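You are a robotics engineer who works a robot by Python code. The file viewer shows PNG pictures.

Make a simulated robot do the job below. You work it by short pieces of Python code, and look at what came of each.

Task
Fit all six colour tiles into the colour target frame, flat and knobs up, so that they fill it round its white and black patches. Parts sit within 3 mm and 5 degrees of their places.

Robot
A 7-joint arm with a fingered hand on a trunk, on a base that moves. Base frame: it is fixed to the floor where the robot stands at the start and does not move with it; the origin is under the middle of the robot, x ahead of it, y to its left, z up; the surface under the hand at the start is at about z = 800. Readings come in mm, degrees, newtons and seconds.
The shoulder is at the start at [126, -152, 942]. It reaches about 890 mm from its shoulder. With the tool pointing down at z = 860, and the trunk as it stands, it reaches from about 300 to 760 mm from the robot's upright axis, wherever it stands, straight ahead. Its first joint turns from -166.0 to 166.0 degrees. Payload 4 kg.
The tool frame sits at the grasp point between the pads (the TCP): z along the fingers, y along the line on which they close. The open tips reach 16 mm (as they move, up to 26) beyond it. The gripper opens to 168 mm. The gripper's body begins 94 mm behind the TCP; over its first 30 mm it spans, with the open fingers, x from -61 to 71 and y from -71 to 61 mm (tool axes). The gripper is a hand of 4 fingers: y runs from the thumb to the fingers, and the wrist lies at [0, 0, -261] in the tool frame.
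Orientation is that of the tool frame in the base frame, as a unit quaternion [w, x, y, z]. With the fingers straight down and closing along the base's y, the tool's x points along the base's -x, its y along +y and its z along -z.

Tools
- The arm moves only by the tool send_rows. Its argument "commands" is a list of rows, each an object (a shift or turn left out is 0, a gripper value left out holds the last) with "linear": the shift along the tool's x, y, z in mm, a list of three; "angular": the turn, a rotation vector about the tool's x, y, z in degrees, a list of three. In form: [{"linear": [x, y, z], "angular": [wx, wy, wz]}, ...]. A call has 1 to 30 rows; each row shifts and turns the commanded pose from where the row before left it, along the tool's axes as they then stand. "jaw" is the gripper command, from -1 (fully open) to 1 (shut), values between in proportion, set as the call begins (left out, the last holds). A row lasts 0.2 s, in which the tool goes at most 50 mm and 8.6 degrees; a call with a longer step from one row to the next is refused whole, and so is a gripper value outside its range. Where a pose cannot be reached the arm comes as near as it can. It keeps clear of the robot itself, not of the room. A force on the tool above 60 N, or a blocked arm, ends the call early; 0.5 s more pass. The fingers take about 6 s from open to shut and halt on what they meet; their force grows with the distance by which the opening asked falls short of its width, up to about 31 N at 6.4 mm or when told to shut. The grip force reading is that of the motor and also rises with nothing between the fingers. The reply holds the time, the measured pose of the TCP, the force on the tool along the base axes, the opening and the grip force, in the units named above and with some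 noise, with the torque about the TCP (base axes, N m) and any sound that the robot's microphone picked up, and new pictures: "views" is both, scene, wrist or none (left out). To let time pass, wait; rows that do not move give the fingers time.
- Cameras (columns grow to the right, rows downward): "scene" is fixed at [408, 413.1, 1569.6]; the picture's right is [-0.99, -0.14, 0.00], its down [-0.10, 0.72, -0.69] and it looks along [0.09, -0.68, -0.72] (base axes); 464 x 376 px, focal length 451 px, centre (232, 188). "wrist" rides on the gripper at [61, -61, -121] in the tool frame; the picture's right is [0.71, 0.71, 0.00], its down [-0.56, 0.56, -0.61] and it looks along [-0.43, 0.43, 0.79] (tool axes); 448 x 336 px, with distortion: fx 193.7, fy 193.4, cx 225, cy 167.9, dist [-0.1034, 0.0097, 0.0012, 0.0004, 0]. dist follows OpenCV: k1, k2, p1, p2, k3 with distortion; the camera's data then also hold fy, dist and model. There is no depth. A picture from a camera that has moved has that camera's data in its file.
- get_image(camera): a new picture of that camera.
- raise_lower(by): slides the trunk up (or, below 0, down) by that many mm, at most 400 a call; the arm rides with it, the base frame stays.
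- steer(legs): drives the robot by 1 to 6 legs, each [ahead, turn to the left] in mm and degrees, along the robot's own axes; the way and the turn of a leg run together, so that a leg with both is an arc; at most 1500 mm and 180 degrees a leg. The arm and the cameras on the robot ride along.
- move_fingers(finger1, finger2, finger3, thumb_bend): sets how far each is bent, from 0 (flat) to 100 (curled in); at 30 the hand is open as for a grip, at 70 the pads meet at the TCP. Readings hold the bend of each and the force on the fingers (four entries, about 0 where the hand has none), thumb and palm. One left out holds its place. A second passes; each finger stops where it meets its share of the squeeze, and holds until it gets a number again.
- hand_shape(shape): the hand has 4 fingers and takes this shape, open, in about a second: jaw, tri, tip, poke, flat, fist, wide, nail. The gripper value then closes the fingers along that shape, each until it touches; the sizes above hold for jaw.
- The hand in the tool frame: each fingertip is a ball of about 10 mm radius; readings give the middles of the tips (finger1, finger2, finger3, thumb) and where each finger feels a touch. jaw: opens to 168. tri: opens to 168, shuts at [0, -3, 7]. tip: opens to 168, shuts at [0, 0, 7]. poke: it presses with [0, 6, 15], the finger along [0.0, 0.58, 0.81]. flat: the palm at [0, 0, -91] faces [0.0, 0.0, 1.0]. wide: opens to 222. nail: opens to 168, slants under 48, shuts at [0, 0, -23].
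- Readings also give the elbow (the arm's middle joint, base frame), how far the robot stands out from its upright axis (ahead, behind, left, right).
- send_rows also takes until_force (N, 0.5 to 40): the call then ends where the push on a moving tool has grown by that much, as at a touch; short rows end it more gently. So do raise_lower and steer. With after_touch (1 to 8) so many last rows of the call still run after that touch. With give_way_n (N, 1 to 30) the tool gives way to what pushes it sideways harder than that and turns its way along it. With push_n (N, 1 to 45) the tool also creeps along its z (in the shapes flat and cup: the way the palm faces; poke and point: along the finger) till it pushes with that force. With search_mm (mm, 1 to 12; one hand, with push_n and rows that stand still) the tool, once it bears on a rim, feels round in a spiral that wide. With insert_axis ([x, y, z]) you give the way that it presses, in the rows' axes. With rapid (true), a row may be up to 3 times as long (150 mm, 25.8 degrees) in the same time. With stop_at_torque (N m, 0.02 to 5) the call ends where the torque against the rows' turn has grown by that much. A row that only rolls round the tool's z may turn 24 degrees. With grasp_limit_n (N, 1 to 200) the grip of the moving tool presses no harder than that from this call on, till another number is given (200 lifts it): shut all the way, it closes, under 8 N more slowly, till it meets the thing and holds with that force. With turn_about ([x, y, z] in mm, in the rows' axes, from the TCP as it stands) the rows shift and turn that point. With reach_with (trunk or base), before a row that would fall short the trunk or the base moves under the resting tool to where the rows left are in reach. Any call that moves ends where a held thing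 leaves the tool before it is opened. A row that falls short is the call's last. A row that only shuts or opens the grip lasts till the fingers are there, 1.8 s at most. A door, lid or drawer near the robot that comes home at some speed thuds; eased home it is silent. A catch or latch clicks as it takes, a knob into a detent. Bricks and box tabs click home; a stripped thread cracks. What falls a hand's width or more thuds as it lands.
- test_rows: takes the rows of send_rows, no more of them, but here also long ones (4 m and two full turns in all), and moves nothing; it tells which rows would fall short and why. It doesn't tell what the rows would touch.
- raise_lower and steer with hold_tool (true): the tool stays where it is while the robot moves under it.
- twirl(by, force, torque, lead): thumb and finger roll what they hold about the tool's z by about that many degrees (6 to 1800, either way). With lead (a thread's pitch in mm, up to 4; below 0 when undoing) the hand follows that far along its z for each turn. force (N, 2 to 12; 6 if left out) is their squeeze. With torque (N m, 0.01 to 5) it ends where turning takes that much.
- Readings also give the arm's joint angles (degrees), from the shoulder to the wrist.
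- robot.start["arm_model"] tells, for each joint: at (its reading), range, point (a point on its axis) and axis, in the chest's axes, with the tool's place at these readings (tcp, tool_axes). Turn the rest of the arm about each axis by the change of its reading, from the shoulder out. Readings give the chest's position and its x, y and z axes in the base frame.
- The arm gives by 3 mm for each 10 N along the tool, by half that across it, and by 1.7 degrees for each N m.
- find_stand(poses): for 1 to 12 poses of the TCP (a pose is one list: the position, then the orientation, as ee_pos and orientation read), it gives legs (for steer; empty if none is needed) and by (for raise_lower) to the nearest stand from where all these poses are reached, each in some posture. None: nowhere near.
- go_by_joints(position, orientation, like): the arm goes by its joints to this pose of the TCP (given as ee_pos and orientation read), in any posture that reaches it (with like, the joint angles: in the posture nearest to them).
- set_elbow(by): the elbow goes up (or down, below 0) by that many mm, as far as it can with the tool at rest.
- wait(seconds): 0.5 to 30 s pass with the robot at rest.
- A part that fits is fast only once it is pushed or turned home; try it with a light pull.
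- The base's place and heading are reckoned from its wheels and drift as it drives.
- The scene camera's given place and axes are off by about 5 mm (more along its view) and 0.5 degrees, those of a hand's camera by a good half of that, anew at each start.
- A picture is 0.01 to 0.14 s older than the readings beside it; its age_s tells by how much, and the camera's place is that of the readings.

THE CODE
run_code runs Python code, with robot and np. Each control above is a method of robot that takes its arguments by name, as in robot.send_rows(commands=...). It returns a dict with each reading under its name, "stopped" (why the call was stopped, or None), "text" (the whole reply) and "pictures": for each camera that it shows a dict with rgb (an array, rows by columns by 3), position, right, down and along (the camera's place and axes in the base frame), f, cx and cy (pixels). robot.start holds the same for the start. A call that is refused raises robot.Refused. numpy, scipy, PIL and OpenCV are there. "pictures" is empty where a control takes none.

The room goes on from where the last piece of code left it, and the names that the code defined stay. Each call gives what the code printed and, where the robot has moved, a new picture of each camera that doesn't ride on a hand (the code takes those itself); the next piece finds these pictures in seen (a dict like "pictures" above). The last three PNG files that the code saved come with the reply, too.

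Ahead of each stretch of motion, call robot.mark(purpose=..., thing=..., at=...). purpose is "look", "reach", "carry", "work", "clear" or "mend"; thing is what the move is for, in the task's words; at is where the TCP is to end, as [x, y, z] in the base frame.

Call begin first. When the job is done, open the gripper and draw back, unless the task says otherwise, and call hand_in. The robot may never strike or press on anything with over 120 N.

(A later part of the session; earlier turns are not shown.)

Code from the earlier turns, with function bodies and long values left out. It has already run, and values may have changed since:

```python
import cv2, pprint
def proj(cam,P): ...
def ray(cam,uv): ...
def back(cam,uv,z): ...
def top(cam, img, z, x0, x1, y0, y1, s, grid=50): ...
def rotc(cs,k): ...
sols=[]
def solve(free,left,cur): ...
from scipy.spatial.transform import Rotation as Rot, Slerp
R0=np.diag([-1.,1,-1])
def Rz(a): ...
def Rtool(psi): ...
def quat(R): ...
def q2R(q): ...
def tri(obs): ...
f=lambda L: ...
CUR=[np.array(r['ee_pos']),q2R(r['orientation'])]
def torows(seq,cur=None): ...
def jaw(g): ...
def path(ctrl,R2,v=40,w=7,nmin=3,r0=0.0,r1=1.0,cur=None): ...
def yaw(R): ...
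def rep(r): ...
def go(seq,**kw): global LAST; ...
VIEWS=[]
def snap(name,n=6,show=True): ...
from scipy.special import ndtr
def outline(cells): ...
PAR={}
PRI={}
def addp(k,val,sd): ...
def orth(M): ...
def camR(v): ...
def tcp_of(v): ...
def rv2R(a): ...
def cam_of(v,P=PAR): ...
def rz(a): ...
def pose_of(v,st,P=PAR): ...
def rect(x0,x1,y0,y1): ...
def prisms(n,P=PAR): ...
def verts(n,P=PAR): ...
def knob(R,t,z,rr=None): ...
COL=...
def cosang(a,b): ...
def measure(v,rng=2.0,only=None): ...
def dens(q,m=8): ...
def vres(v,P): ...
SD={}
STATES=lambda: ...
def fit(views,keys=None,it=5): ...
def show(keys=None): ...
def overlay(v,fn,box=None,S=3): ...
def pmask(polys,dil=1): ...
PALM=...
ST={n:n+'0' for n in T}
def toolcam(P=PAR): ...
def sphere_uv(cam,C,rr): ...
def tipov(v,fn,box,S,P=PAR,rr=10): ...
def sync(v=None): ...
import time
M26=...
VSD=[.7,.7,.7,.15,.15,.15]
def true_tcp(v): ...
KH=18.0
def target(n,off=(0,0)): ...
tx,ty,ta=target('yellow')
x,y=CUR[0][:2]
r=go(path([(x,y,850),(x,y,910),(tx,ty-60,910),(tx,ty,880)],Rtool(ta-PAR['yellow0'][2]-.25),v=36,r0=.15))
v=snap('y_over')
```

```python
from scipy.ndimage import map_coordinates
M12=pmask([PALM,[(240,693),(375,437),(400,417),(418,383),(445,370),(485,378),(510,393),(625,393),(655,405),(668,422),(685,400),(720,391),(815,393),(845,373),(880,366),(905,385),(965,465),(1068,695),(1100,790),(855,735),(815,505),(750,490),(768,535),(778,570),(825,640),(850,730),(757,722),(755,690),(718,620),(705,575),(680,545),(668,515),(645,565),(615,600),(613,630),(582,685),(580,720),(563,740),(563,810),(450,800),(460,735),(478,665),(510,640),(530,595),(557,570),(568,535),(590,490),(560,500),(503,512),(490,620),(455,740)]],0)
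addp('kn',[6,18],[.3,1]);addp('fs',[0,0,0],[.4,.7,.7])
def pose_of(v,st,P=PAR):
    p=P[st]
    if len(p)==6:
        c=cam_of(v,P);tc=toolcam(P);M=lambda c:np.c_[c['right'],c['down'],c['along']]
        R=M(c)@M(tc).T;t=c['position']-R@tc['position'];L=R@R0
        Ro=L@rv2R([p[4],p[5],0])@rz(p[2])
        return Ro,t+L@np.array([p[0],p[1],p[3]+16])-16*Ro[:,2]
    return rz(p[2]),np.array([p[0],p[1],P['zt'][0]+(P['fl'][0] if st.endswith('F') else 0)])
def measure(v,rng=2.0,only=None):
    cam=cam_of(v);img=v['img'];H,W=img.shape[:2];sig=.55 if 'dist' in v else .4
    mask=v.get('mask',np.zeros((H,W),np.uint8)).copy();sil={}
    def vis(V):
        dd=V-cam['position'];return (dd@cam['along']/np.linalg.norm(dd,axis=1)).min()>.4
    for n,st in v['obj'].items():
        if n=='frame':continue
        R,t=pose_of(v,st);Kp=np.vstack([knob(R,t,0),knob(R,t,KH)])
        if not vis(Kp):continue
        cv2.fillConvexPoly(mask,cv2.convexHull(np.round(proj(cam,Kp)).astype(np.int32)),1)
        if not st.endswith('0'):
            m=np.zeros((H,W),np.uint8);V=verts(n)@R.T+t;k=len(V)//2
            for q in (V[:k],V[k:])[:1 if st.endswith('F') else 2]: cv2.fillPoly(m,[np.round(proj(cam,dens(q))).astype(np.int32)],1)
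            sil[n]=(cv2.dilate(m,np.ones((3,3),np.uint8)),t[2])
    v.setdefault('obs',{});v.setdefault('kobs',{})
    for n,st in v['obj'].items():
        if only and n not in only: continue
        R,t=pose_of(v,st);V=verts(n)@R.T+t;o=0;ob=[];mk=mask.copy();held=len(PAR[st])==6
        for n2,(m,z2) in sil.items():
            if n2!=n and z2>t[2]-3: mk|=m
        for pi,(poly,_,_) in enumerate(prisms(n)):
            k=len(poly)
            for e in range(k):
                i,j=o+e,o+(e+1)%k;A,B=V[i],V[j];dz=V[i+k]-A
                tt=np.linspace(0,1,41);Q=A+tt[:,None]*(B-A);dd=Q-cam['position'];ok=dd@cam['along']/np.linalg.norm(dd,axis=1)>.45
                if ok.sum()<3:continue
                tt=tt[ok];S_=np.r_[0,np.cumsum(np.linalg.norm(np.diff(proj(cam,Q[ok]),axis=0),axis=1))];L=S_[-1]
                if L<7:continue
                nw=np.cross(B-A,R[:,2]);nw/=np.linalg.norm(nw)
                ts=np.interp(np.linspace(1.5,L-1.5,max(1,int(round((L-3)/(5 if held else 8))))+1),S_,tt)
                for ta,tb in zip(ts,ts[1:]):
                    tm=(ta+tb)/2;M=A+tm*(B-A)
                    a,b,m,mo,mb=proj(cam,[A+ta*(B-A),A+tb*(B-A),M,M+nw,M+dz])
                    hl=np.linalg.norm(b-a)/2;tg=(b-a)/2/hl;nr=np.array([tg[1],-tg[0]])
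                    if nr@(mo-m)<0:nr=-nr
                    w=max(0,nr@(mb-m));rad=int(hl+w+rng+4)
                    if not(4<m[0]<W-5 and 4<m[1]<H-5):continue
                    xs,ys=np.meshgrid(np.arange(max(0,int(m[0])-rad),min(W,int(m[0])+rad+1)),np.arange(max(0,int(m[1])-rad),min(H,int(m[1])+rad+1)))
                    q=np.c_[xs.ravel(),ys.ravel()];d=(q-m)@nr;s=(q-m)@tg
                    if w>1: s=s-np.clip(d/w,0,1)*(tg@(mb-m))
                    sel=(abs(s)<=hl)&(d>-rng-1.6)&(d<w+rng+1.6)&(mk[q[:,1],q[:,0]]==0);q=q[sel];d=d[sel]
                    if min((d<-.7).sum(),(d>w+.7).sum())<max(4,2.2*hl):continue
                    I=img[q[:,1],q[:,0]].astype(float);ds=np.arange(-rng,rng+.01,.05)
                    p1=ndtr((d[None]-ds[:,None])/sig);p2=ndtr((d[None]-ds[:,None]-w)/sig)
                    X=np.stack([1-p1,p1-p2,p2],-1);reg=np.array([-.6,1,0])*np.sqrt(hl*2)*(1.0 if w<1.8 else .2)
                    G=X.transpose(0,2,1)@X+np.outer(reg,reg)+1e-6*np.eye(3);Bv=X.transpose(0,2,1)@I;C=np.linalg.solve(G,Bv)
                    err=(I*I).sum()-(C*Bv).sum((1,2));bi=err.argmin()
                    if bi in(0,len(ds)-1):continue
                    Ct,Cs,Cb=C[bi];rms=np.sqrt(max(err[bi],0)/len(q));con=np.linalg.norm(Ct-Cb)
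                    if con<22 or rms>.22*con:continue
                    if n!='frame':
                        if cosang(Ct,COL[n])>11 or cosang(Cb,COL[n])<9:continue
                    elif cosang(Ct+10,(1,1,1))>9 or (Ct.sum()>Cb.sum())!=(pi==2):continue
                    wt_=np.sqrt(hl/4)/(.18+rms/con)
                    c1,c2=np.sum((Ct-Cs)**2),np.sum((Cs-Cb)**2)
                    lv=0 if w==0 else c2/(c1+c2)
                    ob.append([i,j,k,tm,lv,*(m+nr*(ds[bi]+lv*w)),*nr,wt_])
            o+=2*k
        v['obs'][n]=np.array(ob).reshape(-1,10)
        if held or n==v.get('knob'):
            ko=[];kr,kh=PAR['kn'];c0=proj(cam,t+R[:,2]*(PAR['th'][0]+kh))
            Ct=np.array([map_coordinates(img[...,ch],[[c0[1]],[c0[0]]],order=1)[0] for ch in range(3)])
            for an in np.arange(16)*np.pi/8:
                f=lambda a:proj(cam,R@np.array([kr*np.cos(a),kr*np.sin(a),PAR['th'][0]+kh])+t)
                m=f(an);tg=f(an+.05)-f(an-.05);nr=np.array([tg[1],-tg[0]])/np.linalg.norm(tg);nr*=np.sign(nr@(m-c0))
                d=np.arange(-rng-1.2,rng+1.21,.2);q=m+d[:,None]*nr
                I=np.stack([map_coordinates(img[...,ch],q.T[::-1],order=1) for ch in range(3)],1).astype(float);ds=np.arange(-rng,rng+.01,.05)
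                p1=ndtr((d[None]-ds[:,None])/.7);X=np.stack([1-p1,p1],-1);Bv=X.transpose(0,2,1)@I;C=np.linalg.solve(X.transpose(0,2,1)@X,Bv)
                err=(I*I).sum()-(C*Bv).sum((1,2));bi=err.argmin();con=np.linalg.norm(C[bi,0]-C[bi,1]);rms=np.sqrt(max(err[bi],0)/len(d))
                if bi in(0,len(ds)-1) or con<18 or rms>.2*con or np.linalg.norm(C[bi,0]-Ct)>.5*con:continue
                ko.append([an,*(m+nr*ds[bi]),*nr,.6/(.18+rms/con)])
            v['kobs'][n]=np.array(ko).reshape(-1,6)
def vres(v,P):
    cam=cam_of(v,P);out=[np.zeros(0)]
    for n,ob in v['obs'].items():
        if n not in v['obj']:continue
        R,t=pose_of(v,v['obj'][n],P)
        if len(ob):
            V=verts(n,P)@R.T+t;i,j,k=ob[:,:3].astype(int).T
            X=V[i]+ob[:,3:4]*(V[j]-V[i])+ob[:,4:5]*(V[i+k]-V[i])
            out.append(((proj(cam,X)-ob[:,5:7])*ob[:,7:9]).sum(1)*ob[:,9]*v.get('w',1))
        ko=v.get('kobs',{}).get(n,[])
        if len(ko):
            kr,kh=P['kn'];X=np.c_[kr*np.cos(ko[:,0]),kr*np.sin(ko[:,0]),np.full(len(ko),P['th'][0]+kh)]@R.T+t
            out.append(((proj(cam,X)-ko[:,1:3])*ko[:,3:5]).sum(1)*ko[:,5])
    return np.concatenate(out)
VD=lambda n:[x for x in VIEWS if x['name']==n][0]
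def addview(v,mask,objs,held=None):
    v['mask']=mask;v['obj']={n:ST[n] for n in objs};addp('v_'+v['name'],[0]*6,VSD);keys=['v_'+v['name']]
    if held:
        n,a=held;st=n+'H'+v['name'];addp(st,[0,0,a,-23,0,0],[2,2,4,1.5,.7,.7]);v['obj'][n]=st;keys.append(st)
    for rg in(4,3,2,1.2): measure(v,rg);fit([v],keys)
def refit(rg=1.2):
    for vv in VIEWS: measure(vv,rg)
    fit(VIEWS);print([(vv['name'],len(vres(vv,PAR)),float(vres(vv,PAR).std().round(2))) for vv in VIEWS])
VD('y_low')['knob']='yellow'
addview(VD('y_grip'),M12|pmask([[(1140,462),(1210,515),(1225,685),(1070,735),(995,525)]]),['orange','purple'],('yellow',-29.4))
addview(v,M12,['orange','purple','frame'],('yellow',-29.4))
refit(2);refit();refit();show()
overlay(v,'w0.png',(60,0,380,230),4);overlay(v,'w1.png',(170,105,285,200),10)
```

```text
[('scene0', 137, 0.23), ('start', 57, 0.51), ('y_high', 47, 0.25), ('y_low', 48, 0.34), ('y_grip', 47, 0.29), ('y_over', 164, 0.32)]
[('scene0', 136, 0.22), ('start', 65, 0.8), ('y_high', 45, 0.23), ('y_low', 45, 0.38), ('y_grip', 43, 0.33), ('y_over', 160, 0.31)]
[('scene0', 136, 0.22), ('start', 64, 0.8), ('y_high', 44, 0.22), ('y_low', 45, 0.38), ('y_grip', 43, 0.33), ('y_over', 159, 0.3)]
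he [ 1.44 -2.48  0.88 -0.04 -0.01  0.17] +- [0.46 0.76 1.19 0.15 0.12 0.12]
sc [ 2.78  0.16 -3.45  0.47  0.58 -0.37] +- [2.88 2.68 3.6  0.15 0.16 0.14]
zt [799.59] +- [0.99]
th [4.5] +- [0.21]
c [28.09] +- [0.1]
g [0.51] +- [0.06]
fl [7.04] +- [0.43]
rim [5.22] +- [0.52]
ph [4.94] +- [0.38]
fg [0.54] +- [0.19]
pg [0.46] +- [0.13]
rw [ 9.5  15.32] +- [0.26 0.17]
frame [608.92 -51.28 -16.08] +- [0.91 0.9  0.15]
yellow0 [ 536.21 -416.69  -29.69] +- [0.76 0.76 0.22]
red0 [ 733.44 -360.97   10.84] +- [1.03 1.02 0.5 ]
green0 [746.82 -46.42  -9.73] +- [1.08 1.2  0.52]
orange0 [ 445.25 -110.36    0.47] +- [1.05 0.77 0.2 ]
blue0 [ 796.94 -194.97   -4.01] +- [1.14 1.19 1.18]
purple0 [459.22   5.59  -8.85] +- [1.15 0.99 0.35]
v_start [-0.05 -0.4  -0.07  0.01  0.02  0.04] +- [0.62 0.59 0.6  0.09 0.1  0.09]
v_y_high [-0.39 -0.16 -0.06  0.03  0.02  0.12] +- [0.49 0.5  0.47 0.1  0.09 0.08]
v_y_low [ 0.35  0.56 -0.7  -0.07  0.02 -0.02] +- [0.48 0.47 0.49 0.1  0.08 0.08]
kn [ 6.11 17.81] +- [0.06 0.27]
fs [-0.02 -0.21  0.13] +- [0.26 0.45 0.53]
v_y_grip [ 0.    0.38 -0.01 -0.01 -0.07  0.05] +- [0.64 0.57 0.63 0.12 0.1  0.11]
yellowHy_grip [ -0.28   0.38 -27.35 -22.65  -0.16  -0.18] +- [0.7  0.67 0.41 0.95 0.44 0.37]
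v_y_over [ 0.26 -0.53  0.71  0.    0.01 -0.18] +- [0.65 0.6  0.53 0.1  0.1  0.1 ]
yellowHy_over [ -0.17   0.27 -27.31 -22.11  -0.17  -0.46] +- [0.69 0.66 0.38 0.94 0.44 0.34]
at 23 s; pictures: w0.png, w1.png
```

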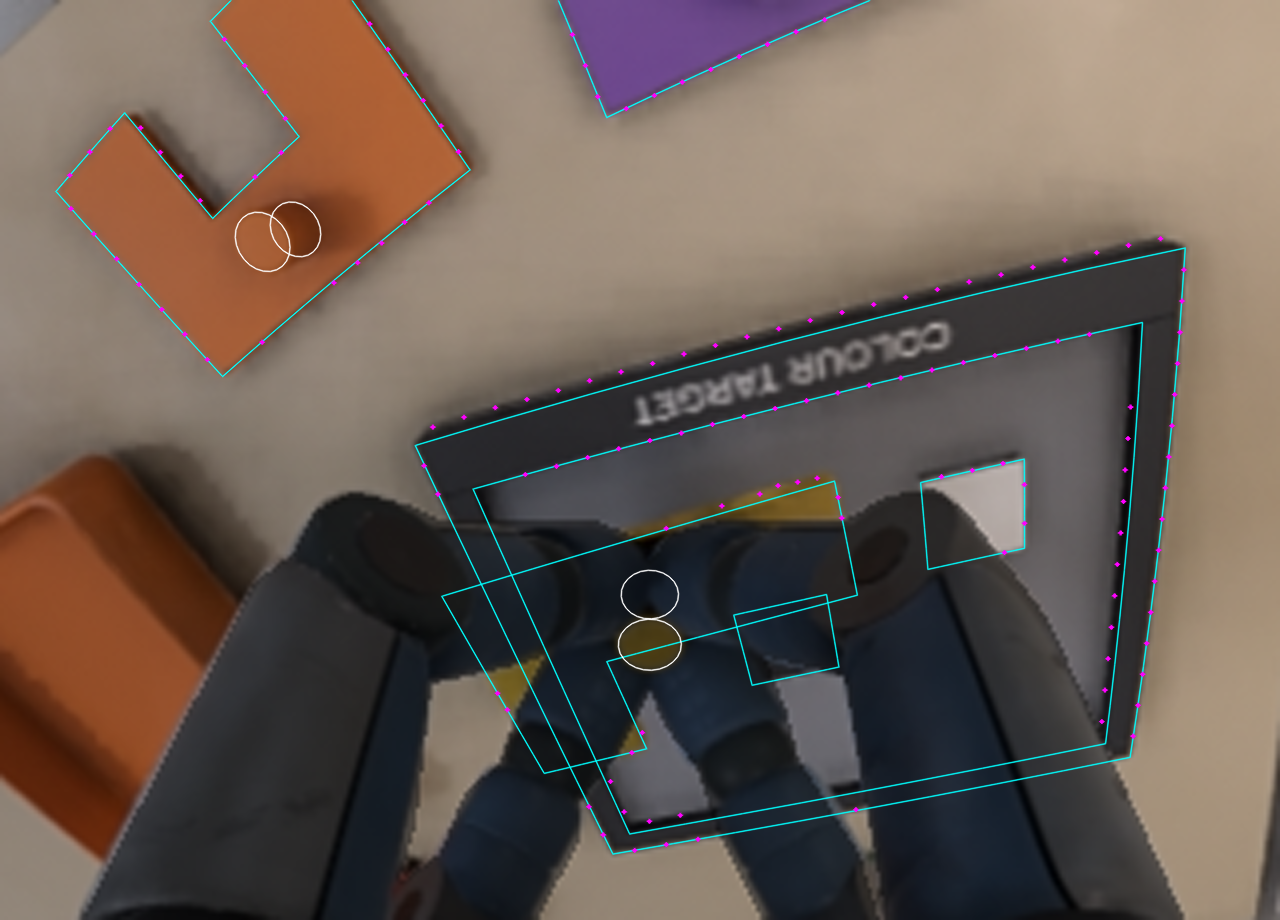

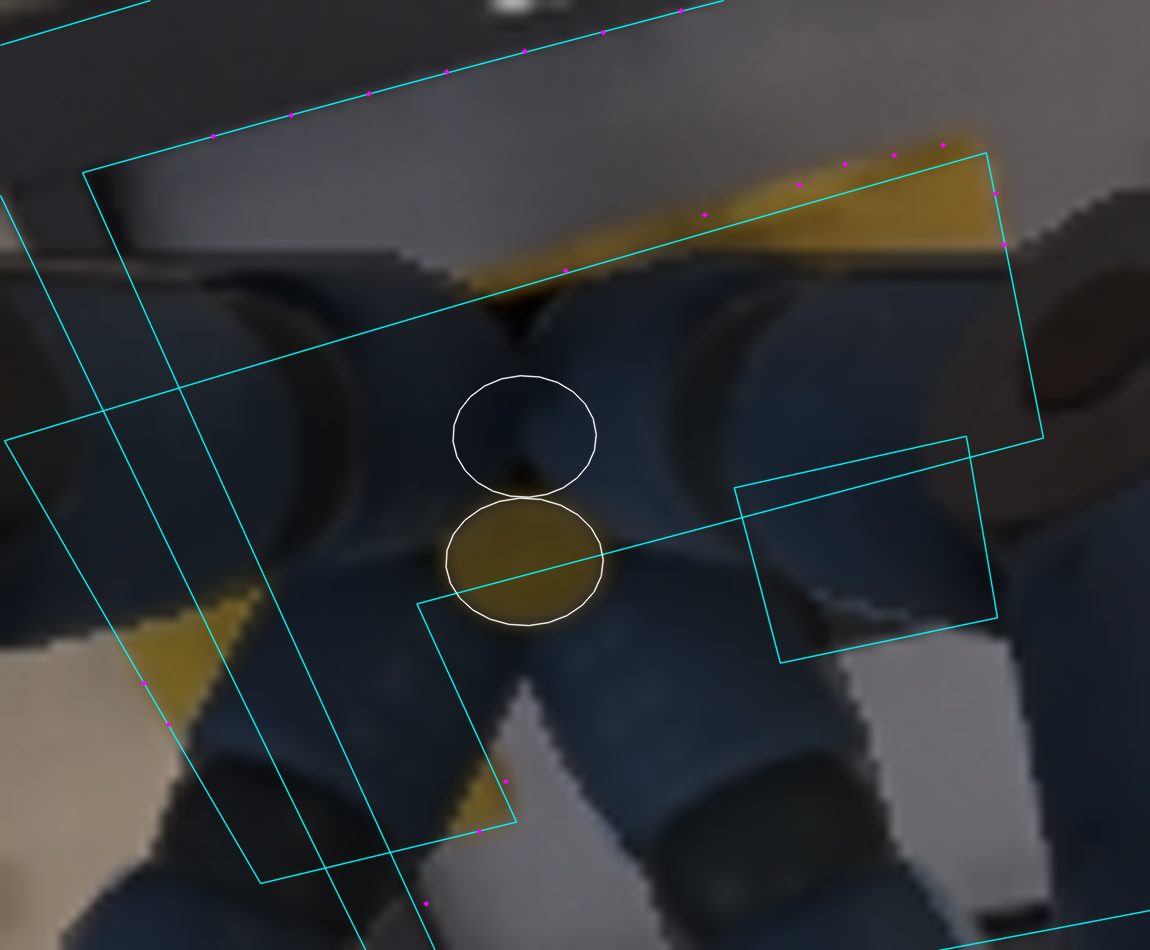

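```python
_vres=vres
def vres(v,P):
    out=[_vres(v,P)]
    if v.get('ontable'):
        R,t=pose_of(v,v['ontable'],P);out.append([(t[2]-P['zt'][0])/.3,R[0,2]/.005,R[1,2]/.005])
    if v.get('link'):
        a,b=v['link'];out.append((P[a]-P[b])/[.15,.15,.3,.5,.3,.3])
    return np.concatenate(out)
def fit(views,keys=None,it=4):
    keys=list(keys or PAR);idx={};o=0;sts=STATES()
    for k in keys: idx[k]=o;o+=len(PAR[k])
    for _ in range(it):
        sd=np.concatenate([PRI[k][1] for k in keys]);Hh=np.diag(1/sd**2);gr=np.concatenate([PAR[k]-PRI[k][0] for k in keys])/sd**2
        for v in views:
            r0=vres(v,PAR);J=np.zeros((len(r0),o))
            for k in keys:
                if (k.startswith('v_') and k!='v_'+v['name']) or (k in sts and k not in v['obj'].values() and k not in v.get('link',())):continue
                for a in range(len(PAR[k])):
                    PAR[k][a]+=1e-3;J[:,idx[k]+a]=(vres(v,PAR)-r0)/1e-3;PAR[k][a]-=1e-3
            sc_=max(1.0,3*np.median(abs(r0))) if len(r0) else 1
            w=1/(1+(r0/sc_)**2);ne=len(_vres(v,PAR));w[:ne]*=2.5
            Hh+=J.T@(J*w[:,None]);gr+=J.T@(w*r0)
        dx=-np.linalg.solve(Hh,gr)
        for k in keys:PAR[k]+=dx[idx[k]:idx[k]+len(PAR[k])]
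    s=np.sqrt(np.diag(np.linalg.inv(Hh)))
    for k in keys:SD[k]=s[idx[k]:idx[k]+len(PAR[k])]
VD('y_grip')['ontable']='yellowHy_grip';PRI['yellowHy_grip'][1][:2]=.6
v['link']=('yellowHy_over','yellowHy_grip')
refit();show(['he','zt','th','c','g','fl','rim','ph','fg','pg','frame','yellowHy_grip','yellowHy_over'])
def plan(v,n,h,off=(0,0)):
    """commanded pose that puts the held tile level, h mm above the frame's floor, over its place"""
    R,t=pose_of(v,v['obj'][n]);tx,ty,ta=target(n,off);Rt=rz(ta);tt=np.array([tx,ty,PAR['zt'][0]+PAR['fl'][0]+h])
    D=Rt@R.T;p,_=true_tcp(v);p2=tt+D@(p-t)
    print('tile error (frame axes)',(rz(PAR['frame'][2]).T@(t-tt)+[0,0,h]).round(2),'rot',(-Rot.from_matrix(D).as_rotvec(degrees=True)).round(2))
    return p2,D@true_tcp(v)[1]
CUR[:]=list(true_tcp(v))
p2,R2=plan(v,'yellow',8.5)
r=go(path([p2+[0,0,15],p2],R2,v=14,nmin=5))
v=snap('y_hover')
def heldview(v,n,objs,prev):
    addview(v,M12,objs,(n,PAR[prev][2]));v['link']=(v['obj'][n],prev);refit()
heldview(v,'yellow',['orange','purple','frame'],'yellowHy_over')
show(['he','zt','th','c','g','fl','rim','ph','fg','pg','frame','yellowHy_hover','v_y_hover'])
plan(v,'yellow',0);print(true_tcp(v)[0])
overlay(v,'w1.png',(110,50,400,250),4)
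```

```text
[('scene0', 137, 0.23), ('start', 65, 0.84), ('y_high', 45, 0.2), ('y_low', 45, 0.34), ('y_grip', 47, 0.36), ('y_over', 166, 0.31)]
he [ 1.31 -2.51  0.63 -0.04 -0.02  0.19] +- [0.4  0.64 0.96 0.14 0.11 0.11]
zt [799.74] +- [0.94]
th [4.61] +- [0.14]
c [28.09] +- [0.08]
g [0.52] +- [0.04]
fl [7.28] +- [0.3]
rim [5.08] +- [0.37]
ph [4.85] +- [0.26]
fg [0.51] +- [0.13]
pg [0.45] +- [0.08]
frame [608.83 -51.37 -16.07] +- [0.77 0.8  0.13]
yellowHy_grip [ -0.24   0.24 -27.33 -22.67  -0.2   -0.2 ] +- [0.43 0.42 0.25 0.87 0.21 0.2 ]
yellowHy_over [ -0.15   0.16 -27.34 -22.15  -0.18  -0.38] +- [0.44 0.43 0.24 0.87 0.25 0.22]
tile error (frame axes) [-0.44  2.28 50.07] rot [-0.77  0.33  2.29]
{'stopped': None, 't': 24.3, 'ee_pos': [543.3, -76.0, 838.3], 'ft_force': [0.1, -0.2, -1.1], 'torque': [0.03, 0.02, -0.03], 'finger_gap': 9.0, 'grip_force': 13.8, 'finger forces': [14.8, 12.8, 12.0, 0.0, 12.8, 0.0], 'fingertips': [[12.7, 0.3, 6.2], [0.7, 13.0, 6.2], [-12.1, 0.2, 6.2], [0.2, -13.6, 6.2]], 'joint angles': [-33.5, -26.6, 5.1, 130.6, -0.9, 43.7, 5.2], 'chest position': [63.8, -84.6, 1022.2]} {'touch': [[7.0, -0.5, 5.8], [-0.4, 6.8, 5.6], [-5.7, -0.4, 5.7], [0.2, -6.1, 6.0]], "joints allow a turn about the tool's z of": [190.0, -180.0]}
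 yaw -78.8 cmd [543.03 -76.53 837.68] -78.73
[('scene0', 137, 0.24), ('start', 65, 0.84), ('y_high', 44, 0.22), ('y_low', 45, 0.35), ('y_grip', 46, 0.35), ('y_over', 166, 0.31), ('y_hover', 168, 0.35)]
he [ 1.3  -2.78  1.09  0.01 -0.02  0.16] +- [0.39 0.58 0.87 0.13 0.1  0.1 ]
zt [799.49] +- [0.82]
th [4.66] +- [0.13]
c [28.09] +- [0.07]
g [0.54] +- [0.03]
fl [7.43] +- [0.23]
rim [5.02] +- [0.23]
ph [4.85] +- [0.16]
fg [0.49] +- [0.1]
pg [0.45] +- [0.06]
frame [608.66 -51.48 -16.05] +- [0.62 0.65 0.12]
yellowHy_hover [ -0.26   0.06 -27.25 -22.16  -0.17  -0.34] +- [0.42 0.41 0.24 0.76 0.26 0.2 ]
v_y_hover [ 0.45 -0.03  0.18 -0.05  0.04 -0.11] +- [0.48 0.44 0.38 0.07 0.07 0.07]
tile error (frame axes) [-0.42  1.24  8.69] rot [ 0.34 -0.3   0.1 ]
[542.83486793 -75.56169129 837.76238669]
at 24 s; pictures: scene, w0.png, w1.png
```

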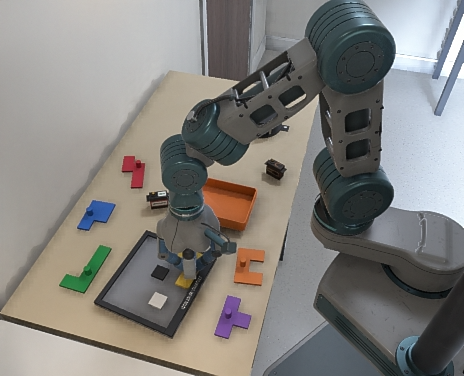

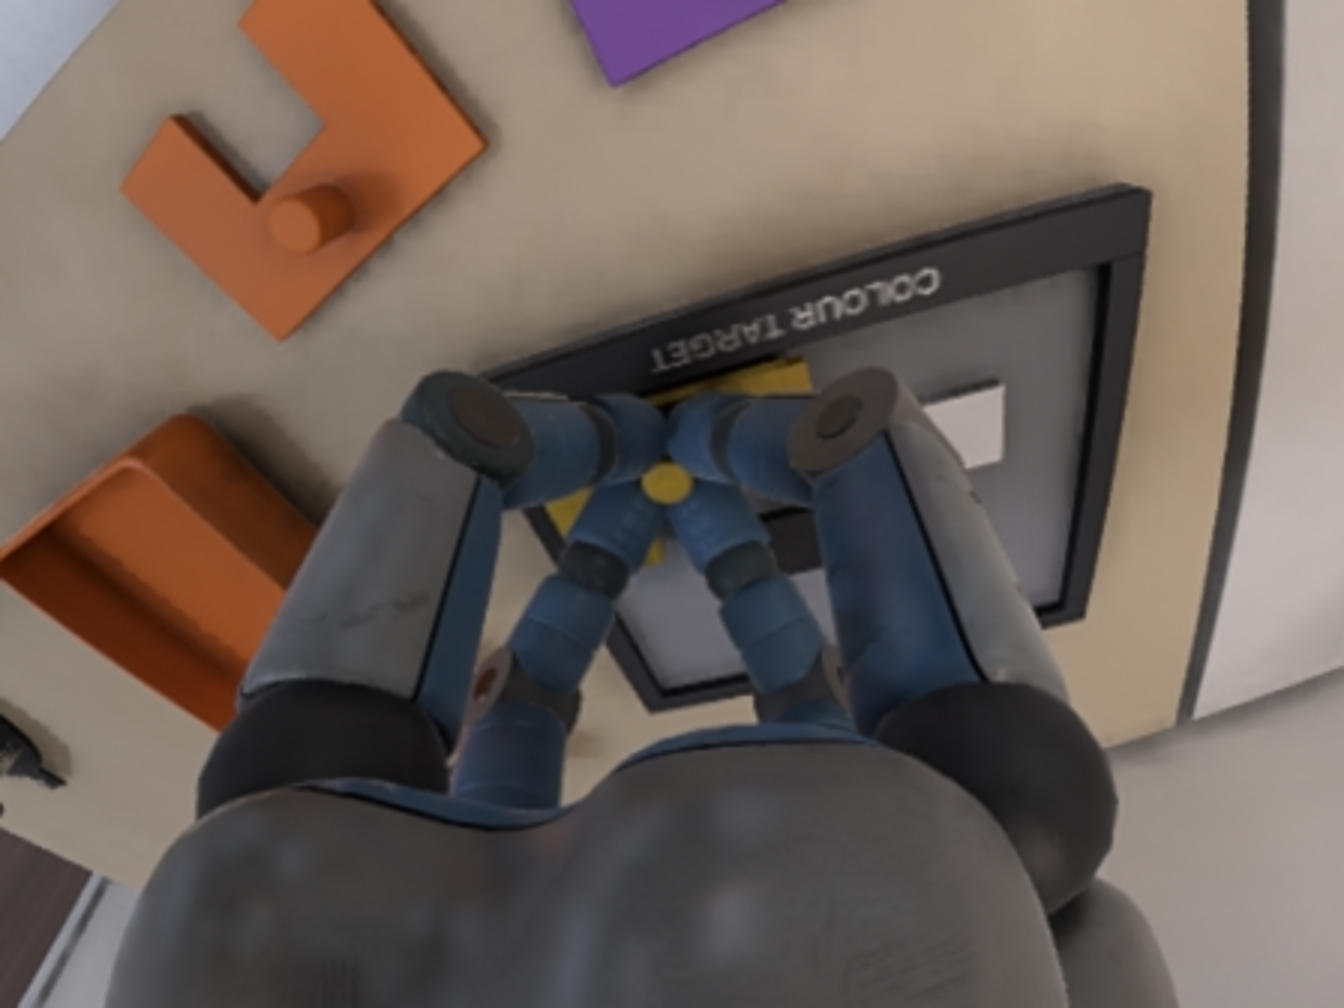

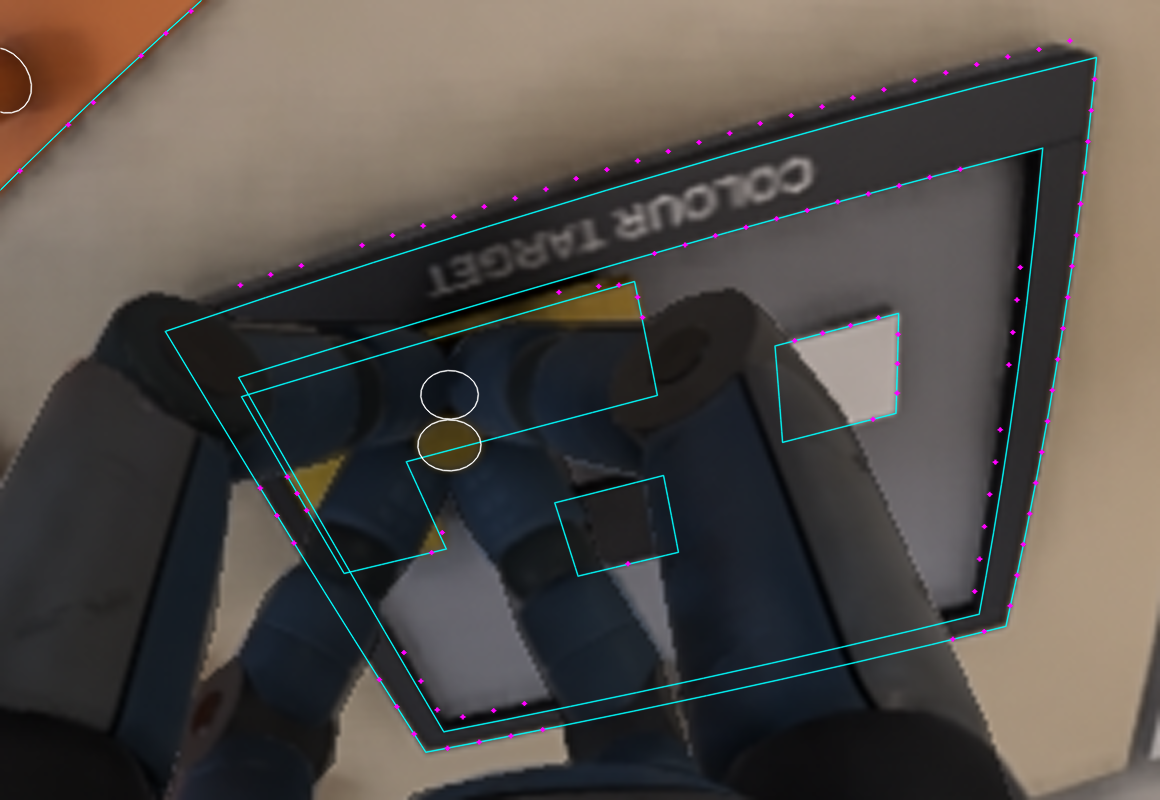

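```python
def plan(v,n,h,off=(0,0),tilt=0.):
    R,t=pose_of(v,v['obj'][n]);tx,ty,ta=target(n,off);Rt=rz(ta);tt=np.array([tx,ty,PAR['zt'][0]+PAR['fl'][0]+h])
    e=Rot.from_matrix(Rt@R.T).as_rotvec(degrees=True);D=rv2R(e*[tilt,tilt,1]);p,Rr=true_tcp(v)
    print('tile error (frame axes)',(rz(PAR['frame'][2]).T@(t-tt)+[0,0,h]).round(2),'rot',(-e).round(2),'tcp',p.round(2))
    return tt+D@(p-t),D@Rr
CUR[:]=list(true_tcp(v))
p2,R2=plan(v,'yellow',6.0)
r=go(path([p2],R2,v=3,nmin=2))
v=snap('y_rim',show=False)
heldview(v,'yellow',['orange','purple','frame'],'yellowHy_hover')
plan(v,'yellow',0);
```

```text
tile error (frame axes) [-0.42  1.24  8.69] rot [ 0.34 -0.3   0.1 ] tcp [542.83 -75.56 837.76]
{'stopped': None, 't': 25.2, 'ee_pos': [544.1, -77.0, 836.3], 'ft_force': [0.1, -0.6, 0.5], 'torque': [0.04, 0.0, -0.01], 'finger_gap': 9.2, 'grip_force': 13.8, 'finger forces': [14.8, 12.9, 11.9, 0.0, 12.9, 0.1], 'fingertips': [[12.7, 0.3, 6.2], [0.7, 13.0, 6.2], [-12.1, 0.2, 6.2], [0.2, -13.6, 6.2]], 'joint angles': [-33.4, -26.6, 5.6, 130.7, -0.9, 43.2, 5.1], 'chest position': [63.8, -84.7, 1022.2]} {'touch': [[7.5, -0.3, 5.7], [0.0, 6.7, 6.7], [-5.7, -0.4, 6.1], [-0.7, -5.8, 6.3]], "joints allow a turn about the tool's z of": [190.0, -180.0]}
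 yaw -78.8 cmd [542.9  -76.87 835.07] -78.8
[('scene0', 136, 0.24), ('start', 64, 0.86), ('y_high', 46, 0.24), ('y_low', 44, 0.37), ('y_grip', 46, 0.36), ('y_over', 167, 0.31), ('y_hover', 170, 0.34), ('y_rim', 170, 0.36)]
tile error (frame axes) [0.57 0.15 6.11] rot [ 0.52 -0.38  0.09] tcp [543.24 -76.54 835.45]
at 25 s; pictures: scene
```

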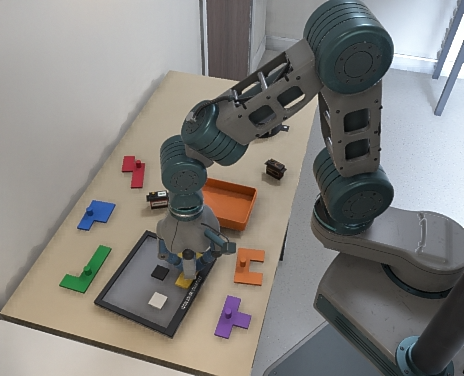

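```python
show(['yellowHy_over','yellowHy_hover','yellowHy_rim'])
CUR[:]=list(true_tcp(v))
p2,R2=plan(v,'yellow',-1.2,off=(.15,0))
z0=CUR[0][2]
r=go([(np.r_[p2[:2],z],R2) for z in np.linspace(z0,p2[2],7)[1:]],until_force=3)
v=snap('y_down')
heldview(v,'yellow',['orange','purple','frame'],'yellowHy_hover')
plan(v,'yellow',0);show(['yellowHy_down'])
overlay(v,'w1.png',(170,105,285,200),10)
```

```text
yellowHy_over [ -0.26   0.28 -27.2  -22.49  -0.15  -0.31] +- [0.4  0.39 0.22 0.68 0.22 0.19]
yellowHy_hover [ -0.23   0.18 -27.15 -22.34  -0.15  -0.3 ] +- [0.41 0.4  0.22 0.68 0.23 0.19]
yellowHy_rim [ -0.19   0.2  -27.22 -22.38  -0.03  -0.2 ] +- [0.41 0.4  0.23 0.69 0.27 0.2 ]
tile error (frame axes) [0.42 0.15 6.11] rot [ 0.52 -0.38  0.09] tcp [543.24 -76.54 835.45]
{'stopped': "stopped in row 6: the force on the tool changed by as much as was asked; the commanded pose now lies on the row's line, as far along as the tool got", 't': 27.0, 'ee_pos': [543.8, -77.1, 831.9], 'ft_force': [-0.1, -0.5, 0.3], 'torque': [-0.02, -0.04, 0.0], 'finger_gap': 9.0, 'grip_force': 13.8, 'finger forces': [14.7, 12.8, 12.4, 0.1, 13.5, 0.0], 'fingertips': [[12.7, 0.3, 6.2], [0.7, 13.0, 6.2], [-12.1, 0.2, 6.2], [0.2, -13.6, 6.2]], 'joint angles': [-33.3, -26.6, 6.3, 131.0, -0.8, 42.2, 5.0], 'chest position': [63.8, -84.7, 1022.2]} {'touch': [[7.4, 0.1, 6.4], [0.3, 5.9, 5.7], [-5.8, -0.4, 6.8], [0.2, -6.0, 5.0]], "joints allow a turn about the tool's z of": [190.0, -180.0], 'stopped in row 6': "the force on the tool changed by as much as was asked; the commanded pose now lies on the row's line, as far along as the tool got"}
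 yaw -78.8 cmd [542.8  -76.58 828.13] -78.82
[('scene0', 136, 0.24), ('start', 64, 0.88), ('y_high', 46, 0.23), ('y_low', 44, 0.37), ('y_grip', 46, 0.36), ('y_over', 168, 0.31), ('y_hover', 170, 0.33), ('y_rim', 170, 0.35), ('y_down', 181, 0.25)]
tile error (frame axes) [ 0.35 -0.66  1.06] rot [ 0.37 -0.13  0.07] tcp [543.11 -77.25 830.43]
yellowHy_down [ -0.16   0.18 -27.27 -22.48  -0.22  -0.28] +- [0.4  0.39 0.21 0.63 0.26 0.2 ]
at 27 s; pictures: scene, w0.png, w1.png
```

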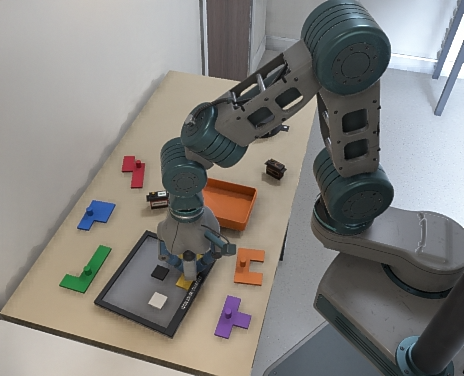

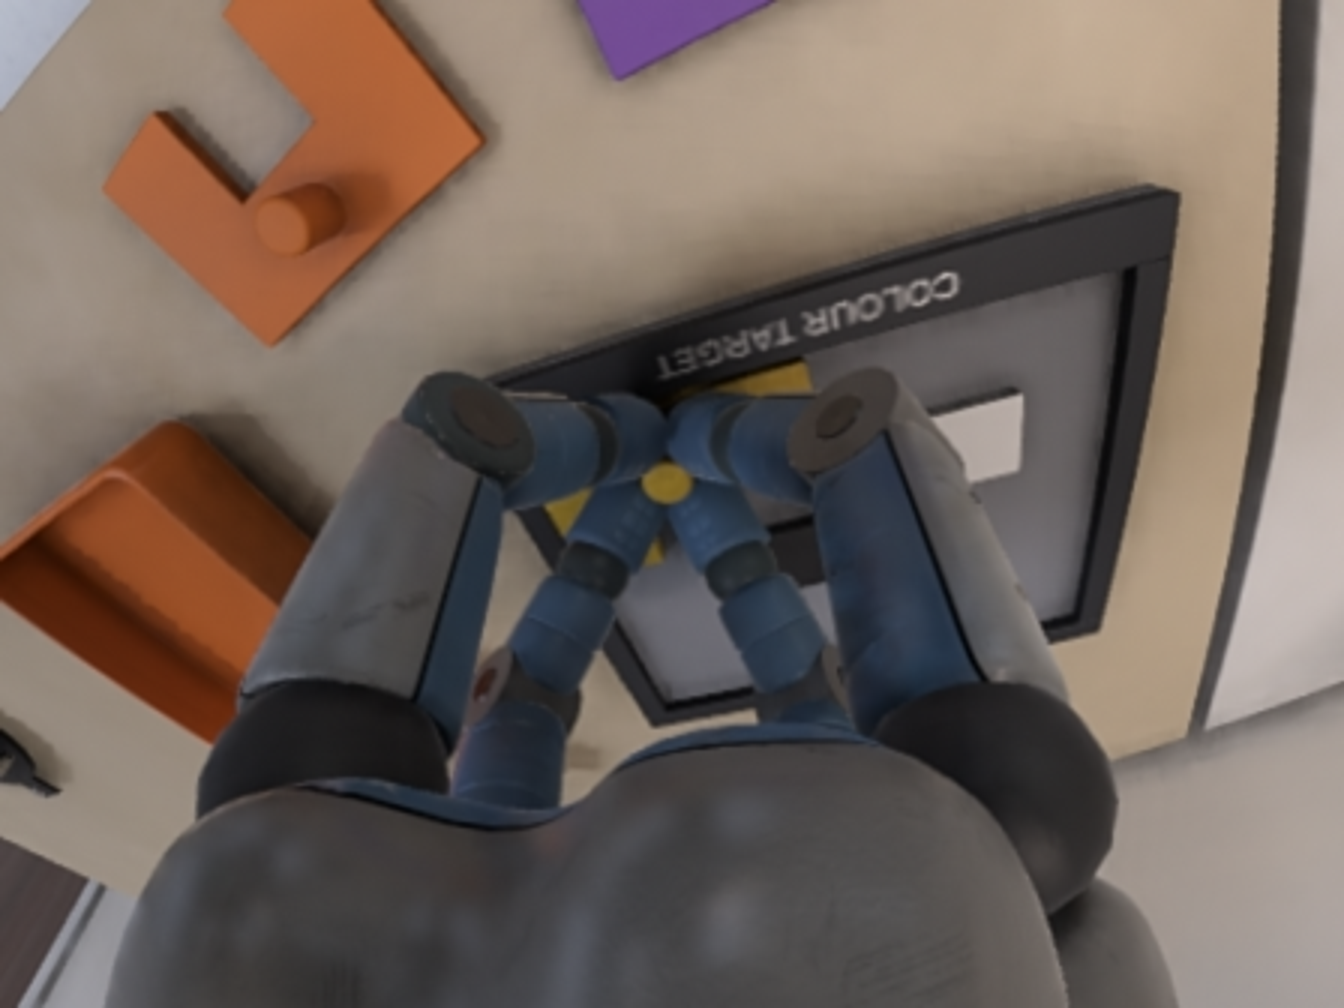

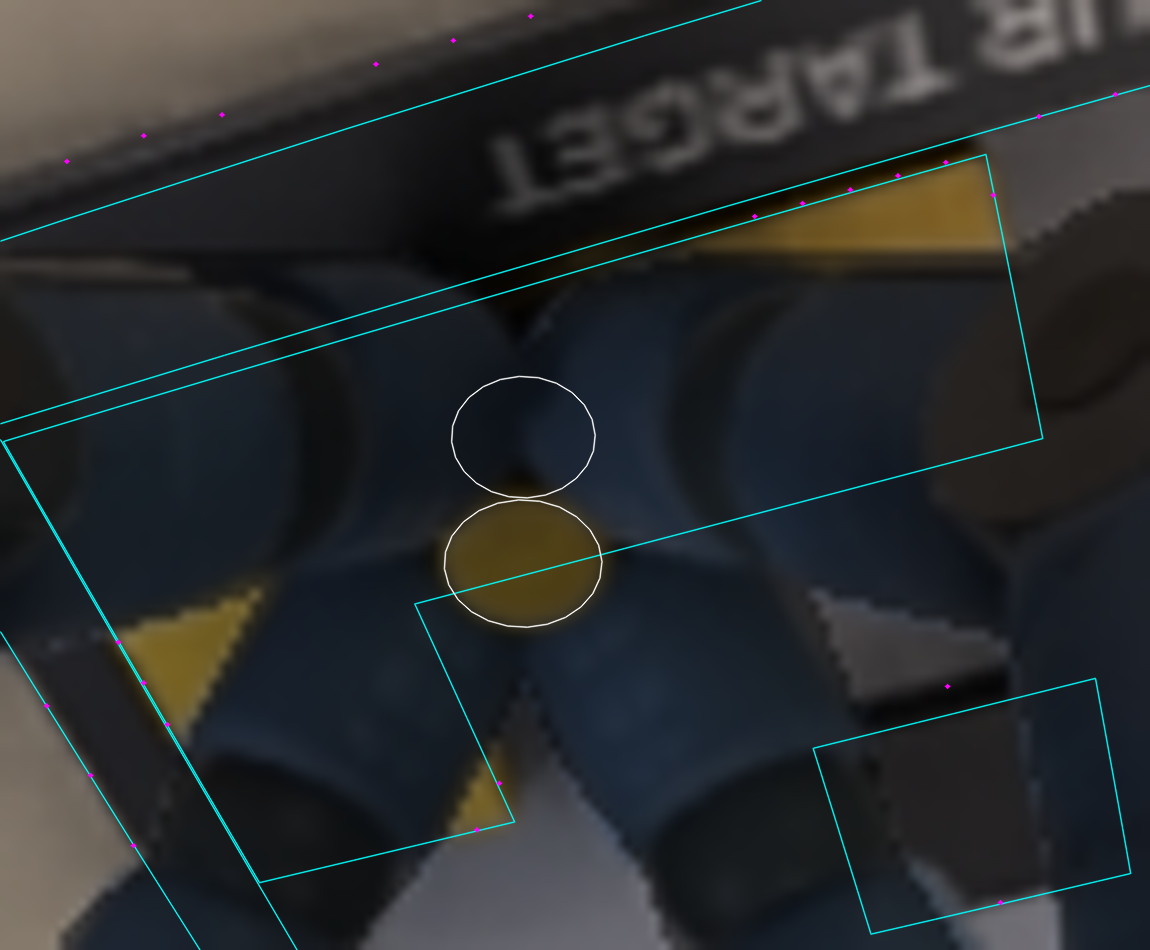

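```python
def release(v,n):
    R,t=pose_of(v,v['obj'][n]);addp(n+'F',[t[0],t[1],np.degrees(np.arctan2(R[1,0],R[0,0]))],3);ST[n]=n+'F'
    CUR[:]=list(true_tcp(v))
    robot.mark(purpose='clear',thing=n+' colour tile',at=[float(a) for a in CUR[0]])
    return go([tuple(CUR)]*3,jaw=jaw(26))
def reach(n,psi,zc=905,R=None,zg=823.):
    x,y,_=PAR[n+'0'];a,b,_=CUR[0]
    robot.mark(purpose='reach',thing=n+' colour tile',at=[float(x),float(y),zg])
    seq=path([(a,b,855),(a,b,zc),(x,y,zc),(x,y,855),(x,y,zg+3)],Rtool(psi) if R is None else R,v=36,r0=.15,r1=.85)
    seq.append((np.array([x,y,zg+1.5]),seq[-1][1]))
    t=robot.test_rows(commands=torows(seq))['text'];print(len(seq),t.split('\n')[0]);assert 'every row' in t
    return go(seq)
release(v,'yellow')
v=snap('y_rel',show=False)
addview(v,M26,['orange','purple','frame','yellow'])
for rg in (2,1.2): measure(v,rg);fit([v],['v_y_rel','yellowF'])
def err(n):
    tx,ty,ta=target(n);p=PAR[n+'F'];e=rz(PAR['frame'][2]).T@[p[0]-tx,p[1]-ty,0];return np.round([e[0],e[1],(p[2]-ta+180)%360-180],2)
print('yellow',err('yellow'));overlay(v,'w1.png',(170,105,285,200),10)
assert abs(err('yellow')).max()<2
reach('red',-124)
v=snap('r_low')
```

```text
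{'stopped': None, 't': 28.7, 'ee_pos': [544.1, -79.9, 834.2], 'ft_force': [0.8, -0.3, 3.4], 'torque': [-0.02, 0.02, 0.0], 'finger_gap': 25.2, 'grip_force': 0.1, 'finger forces': [0.8, 0.0, 1.2, 0.0, 1.0, 0.1], 'fingertips': [[22.8, -0.8, 7.5], [0.0, 24.3, 6.7], [-21.5, 0.4, 7.1], [0.6, -22.1, 6.6]], 'joint angles': [-33.2, -26.6, 6.2, 131.2, -0.8, 42.1, 4.9], 'chest position': [63.6, -84.7, 1022.3]} {'mean force': [0.3, 0.22, 0.96], 'touch': [[23.5, -4.7, 18.1], None, [-21.7, -3.5, 17.6], [-5.6, -23.2, 18.3]], "joints allow a turn about the tool's z of": [190.0, -180.0]}
 yaw -78.8 cmd [543.11 -77.25 830.43] -78.73
yellow [ 0.69 -1.11 -0.01]
21 every row is in reach
{'stopped': None, 't': 33.3, 'ee_pos': [731.4, -362.7, 824.2], 'ft_force': [-0.8, 1.5, -0.5], 'torque': [-0.04, -0.02, -0.01], 'finger_gap': 26.9, 'grip_force': 0.1, 'finger forces': [0.0, 0.1, 0.0, 0.1, 0.0, 0.0], 'fingertips': [[21.7, 0.5, 6.1], [0.1, 23.3, 7.4], [-21.5, 0.3, 5.8], [-0.4, -22.1, 6.5]], 'joint angles': [-21.5, -3.1, 50.4, 62.0, 0.3, 67.7, 14.3], 'chest position': [63.8, -84.8, 1022.2]} {"joints allow a turn about the tool's z of": [160.0, -190.0]}
 yaw -124.31 cmd [ 733.28 -360.97  824.5 ] -124.0
at 33 s; pictures: scene, w1.png, w0.png
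```

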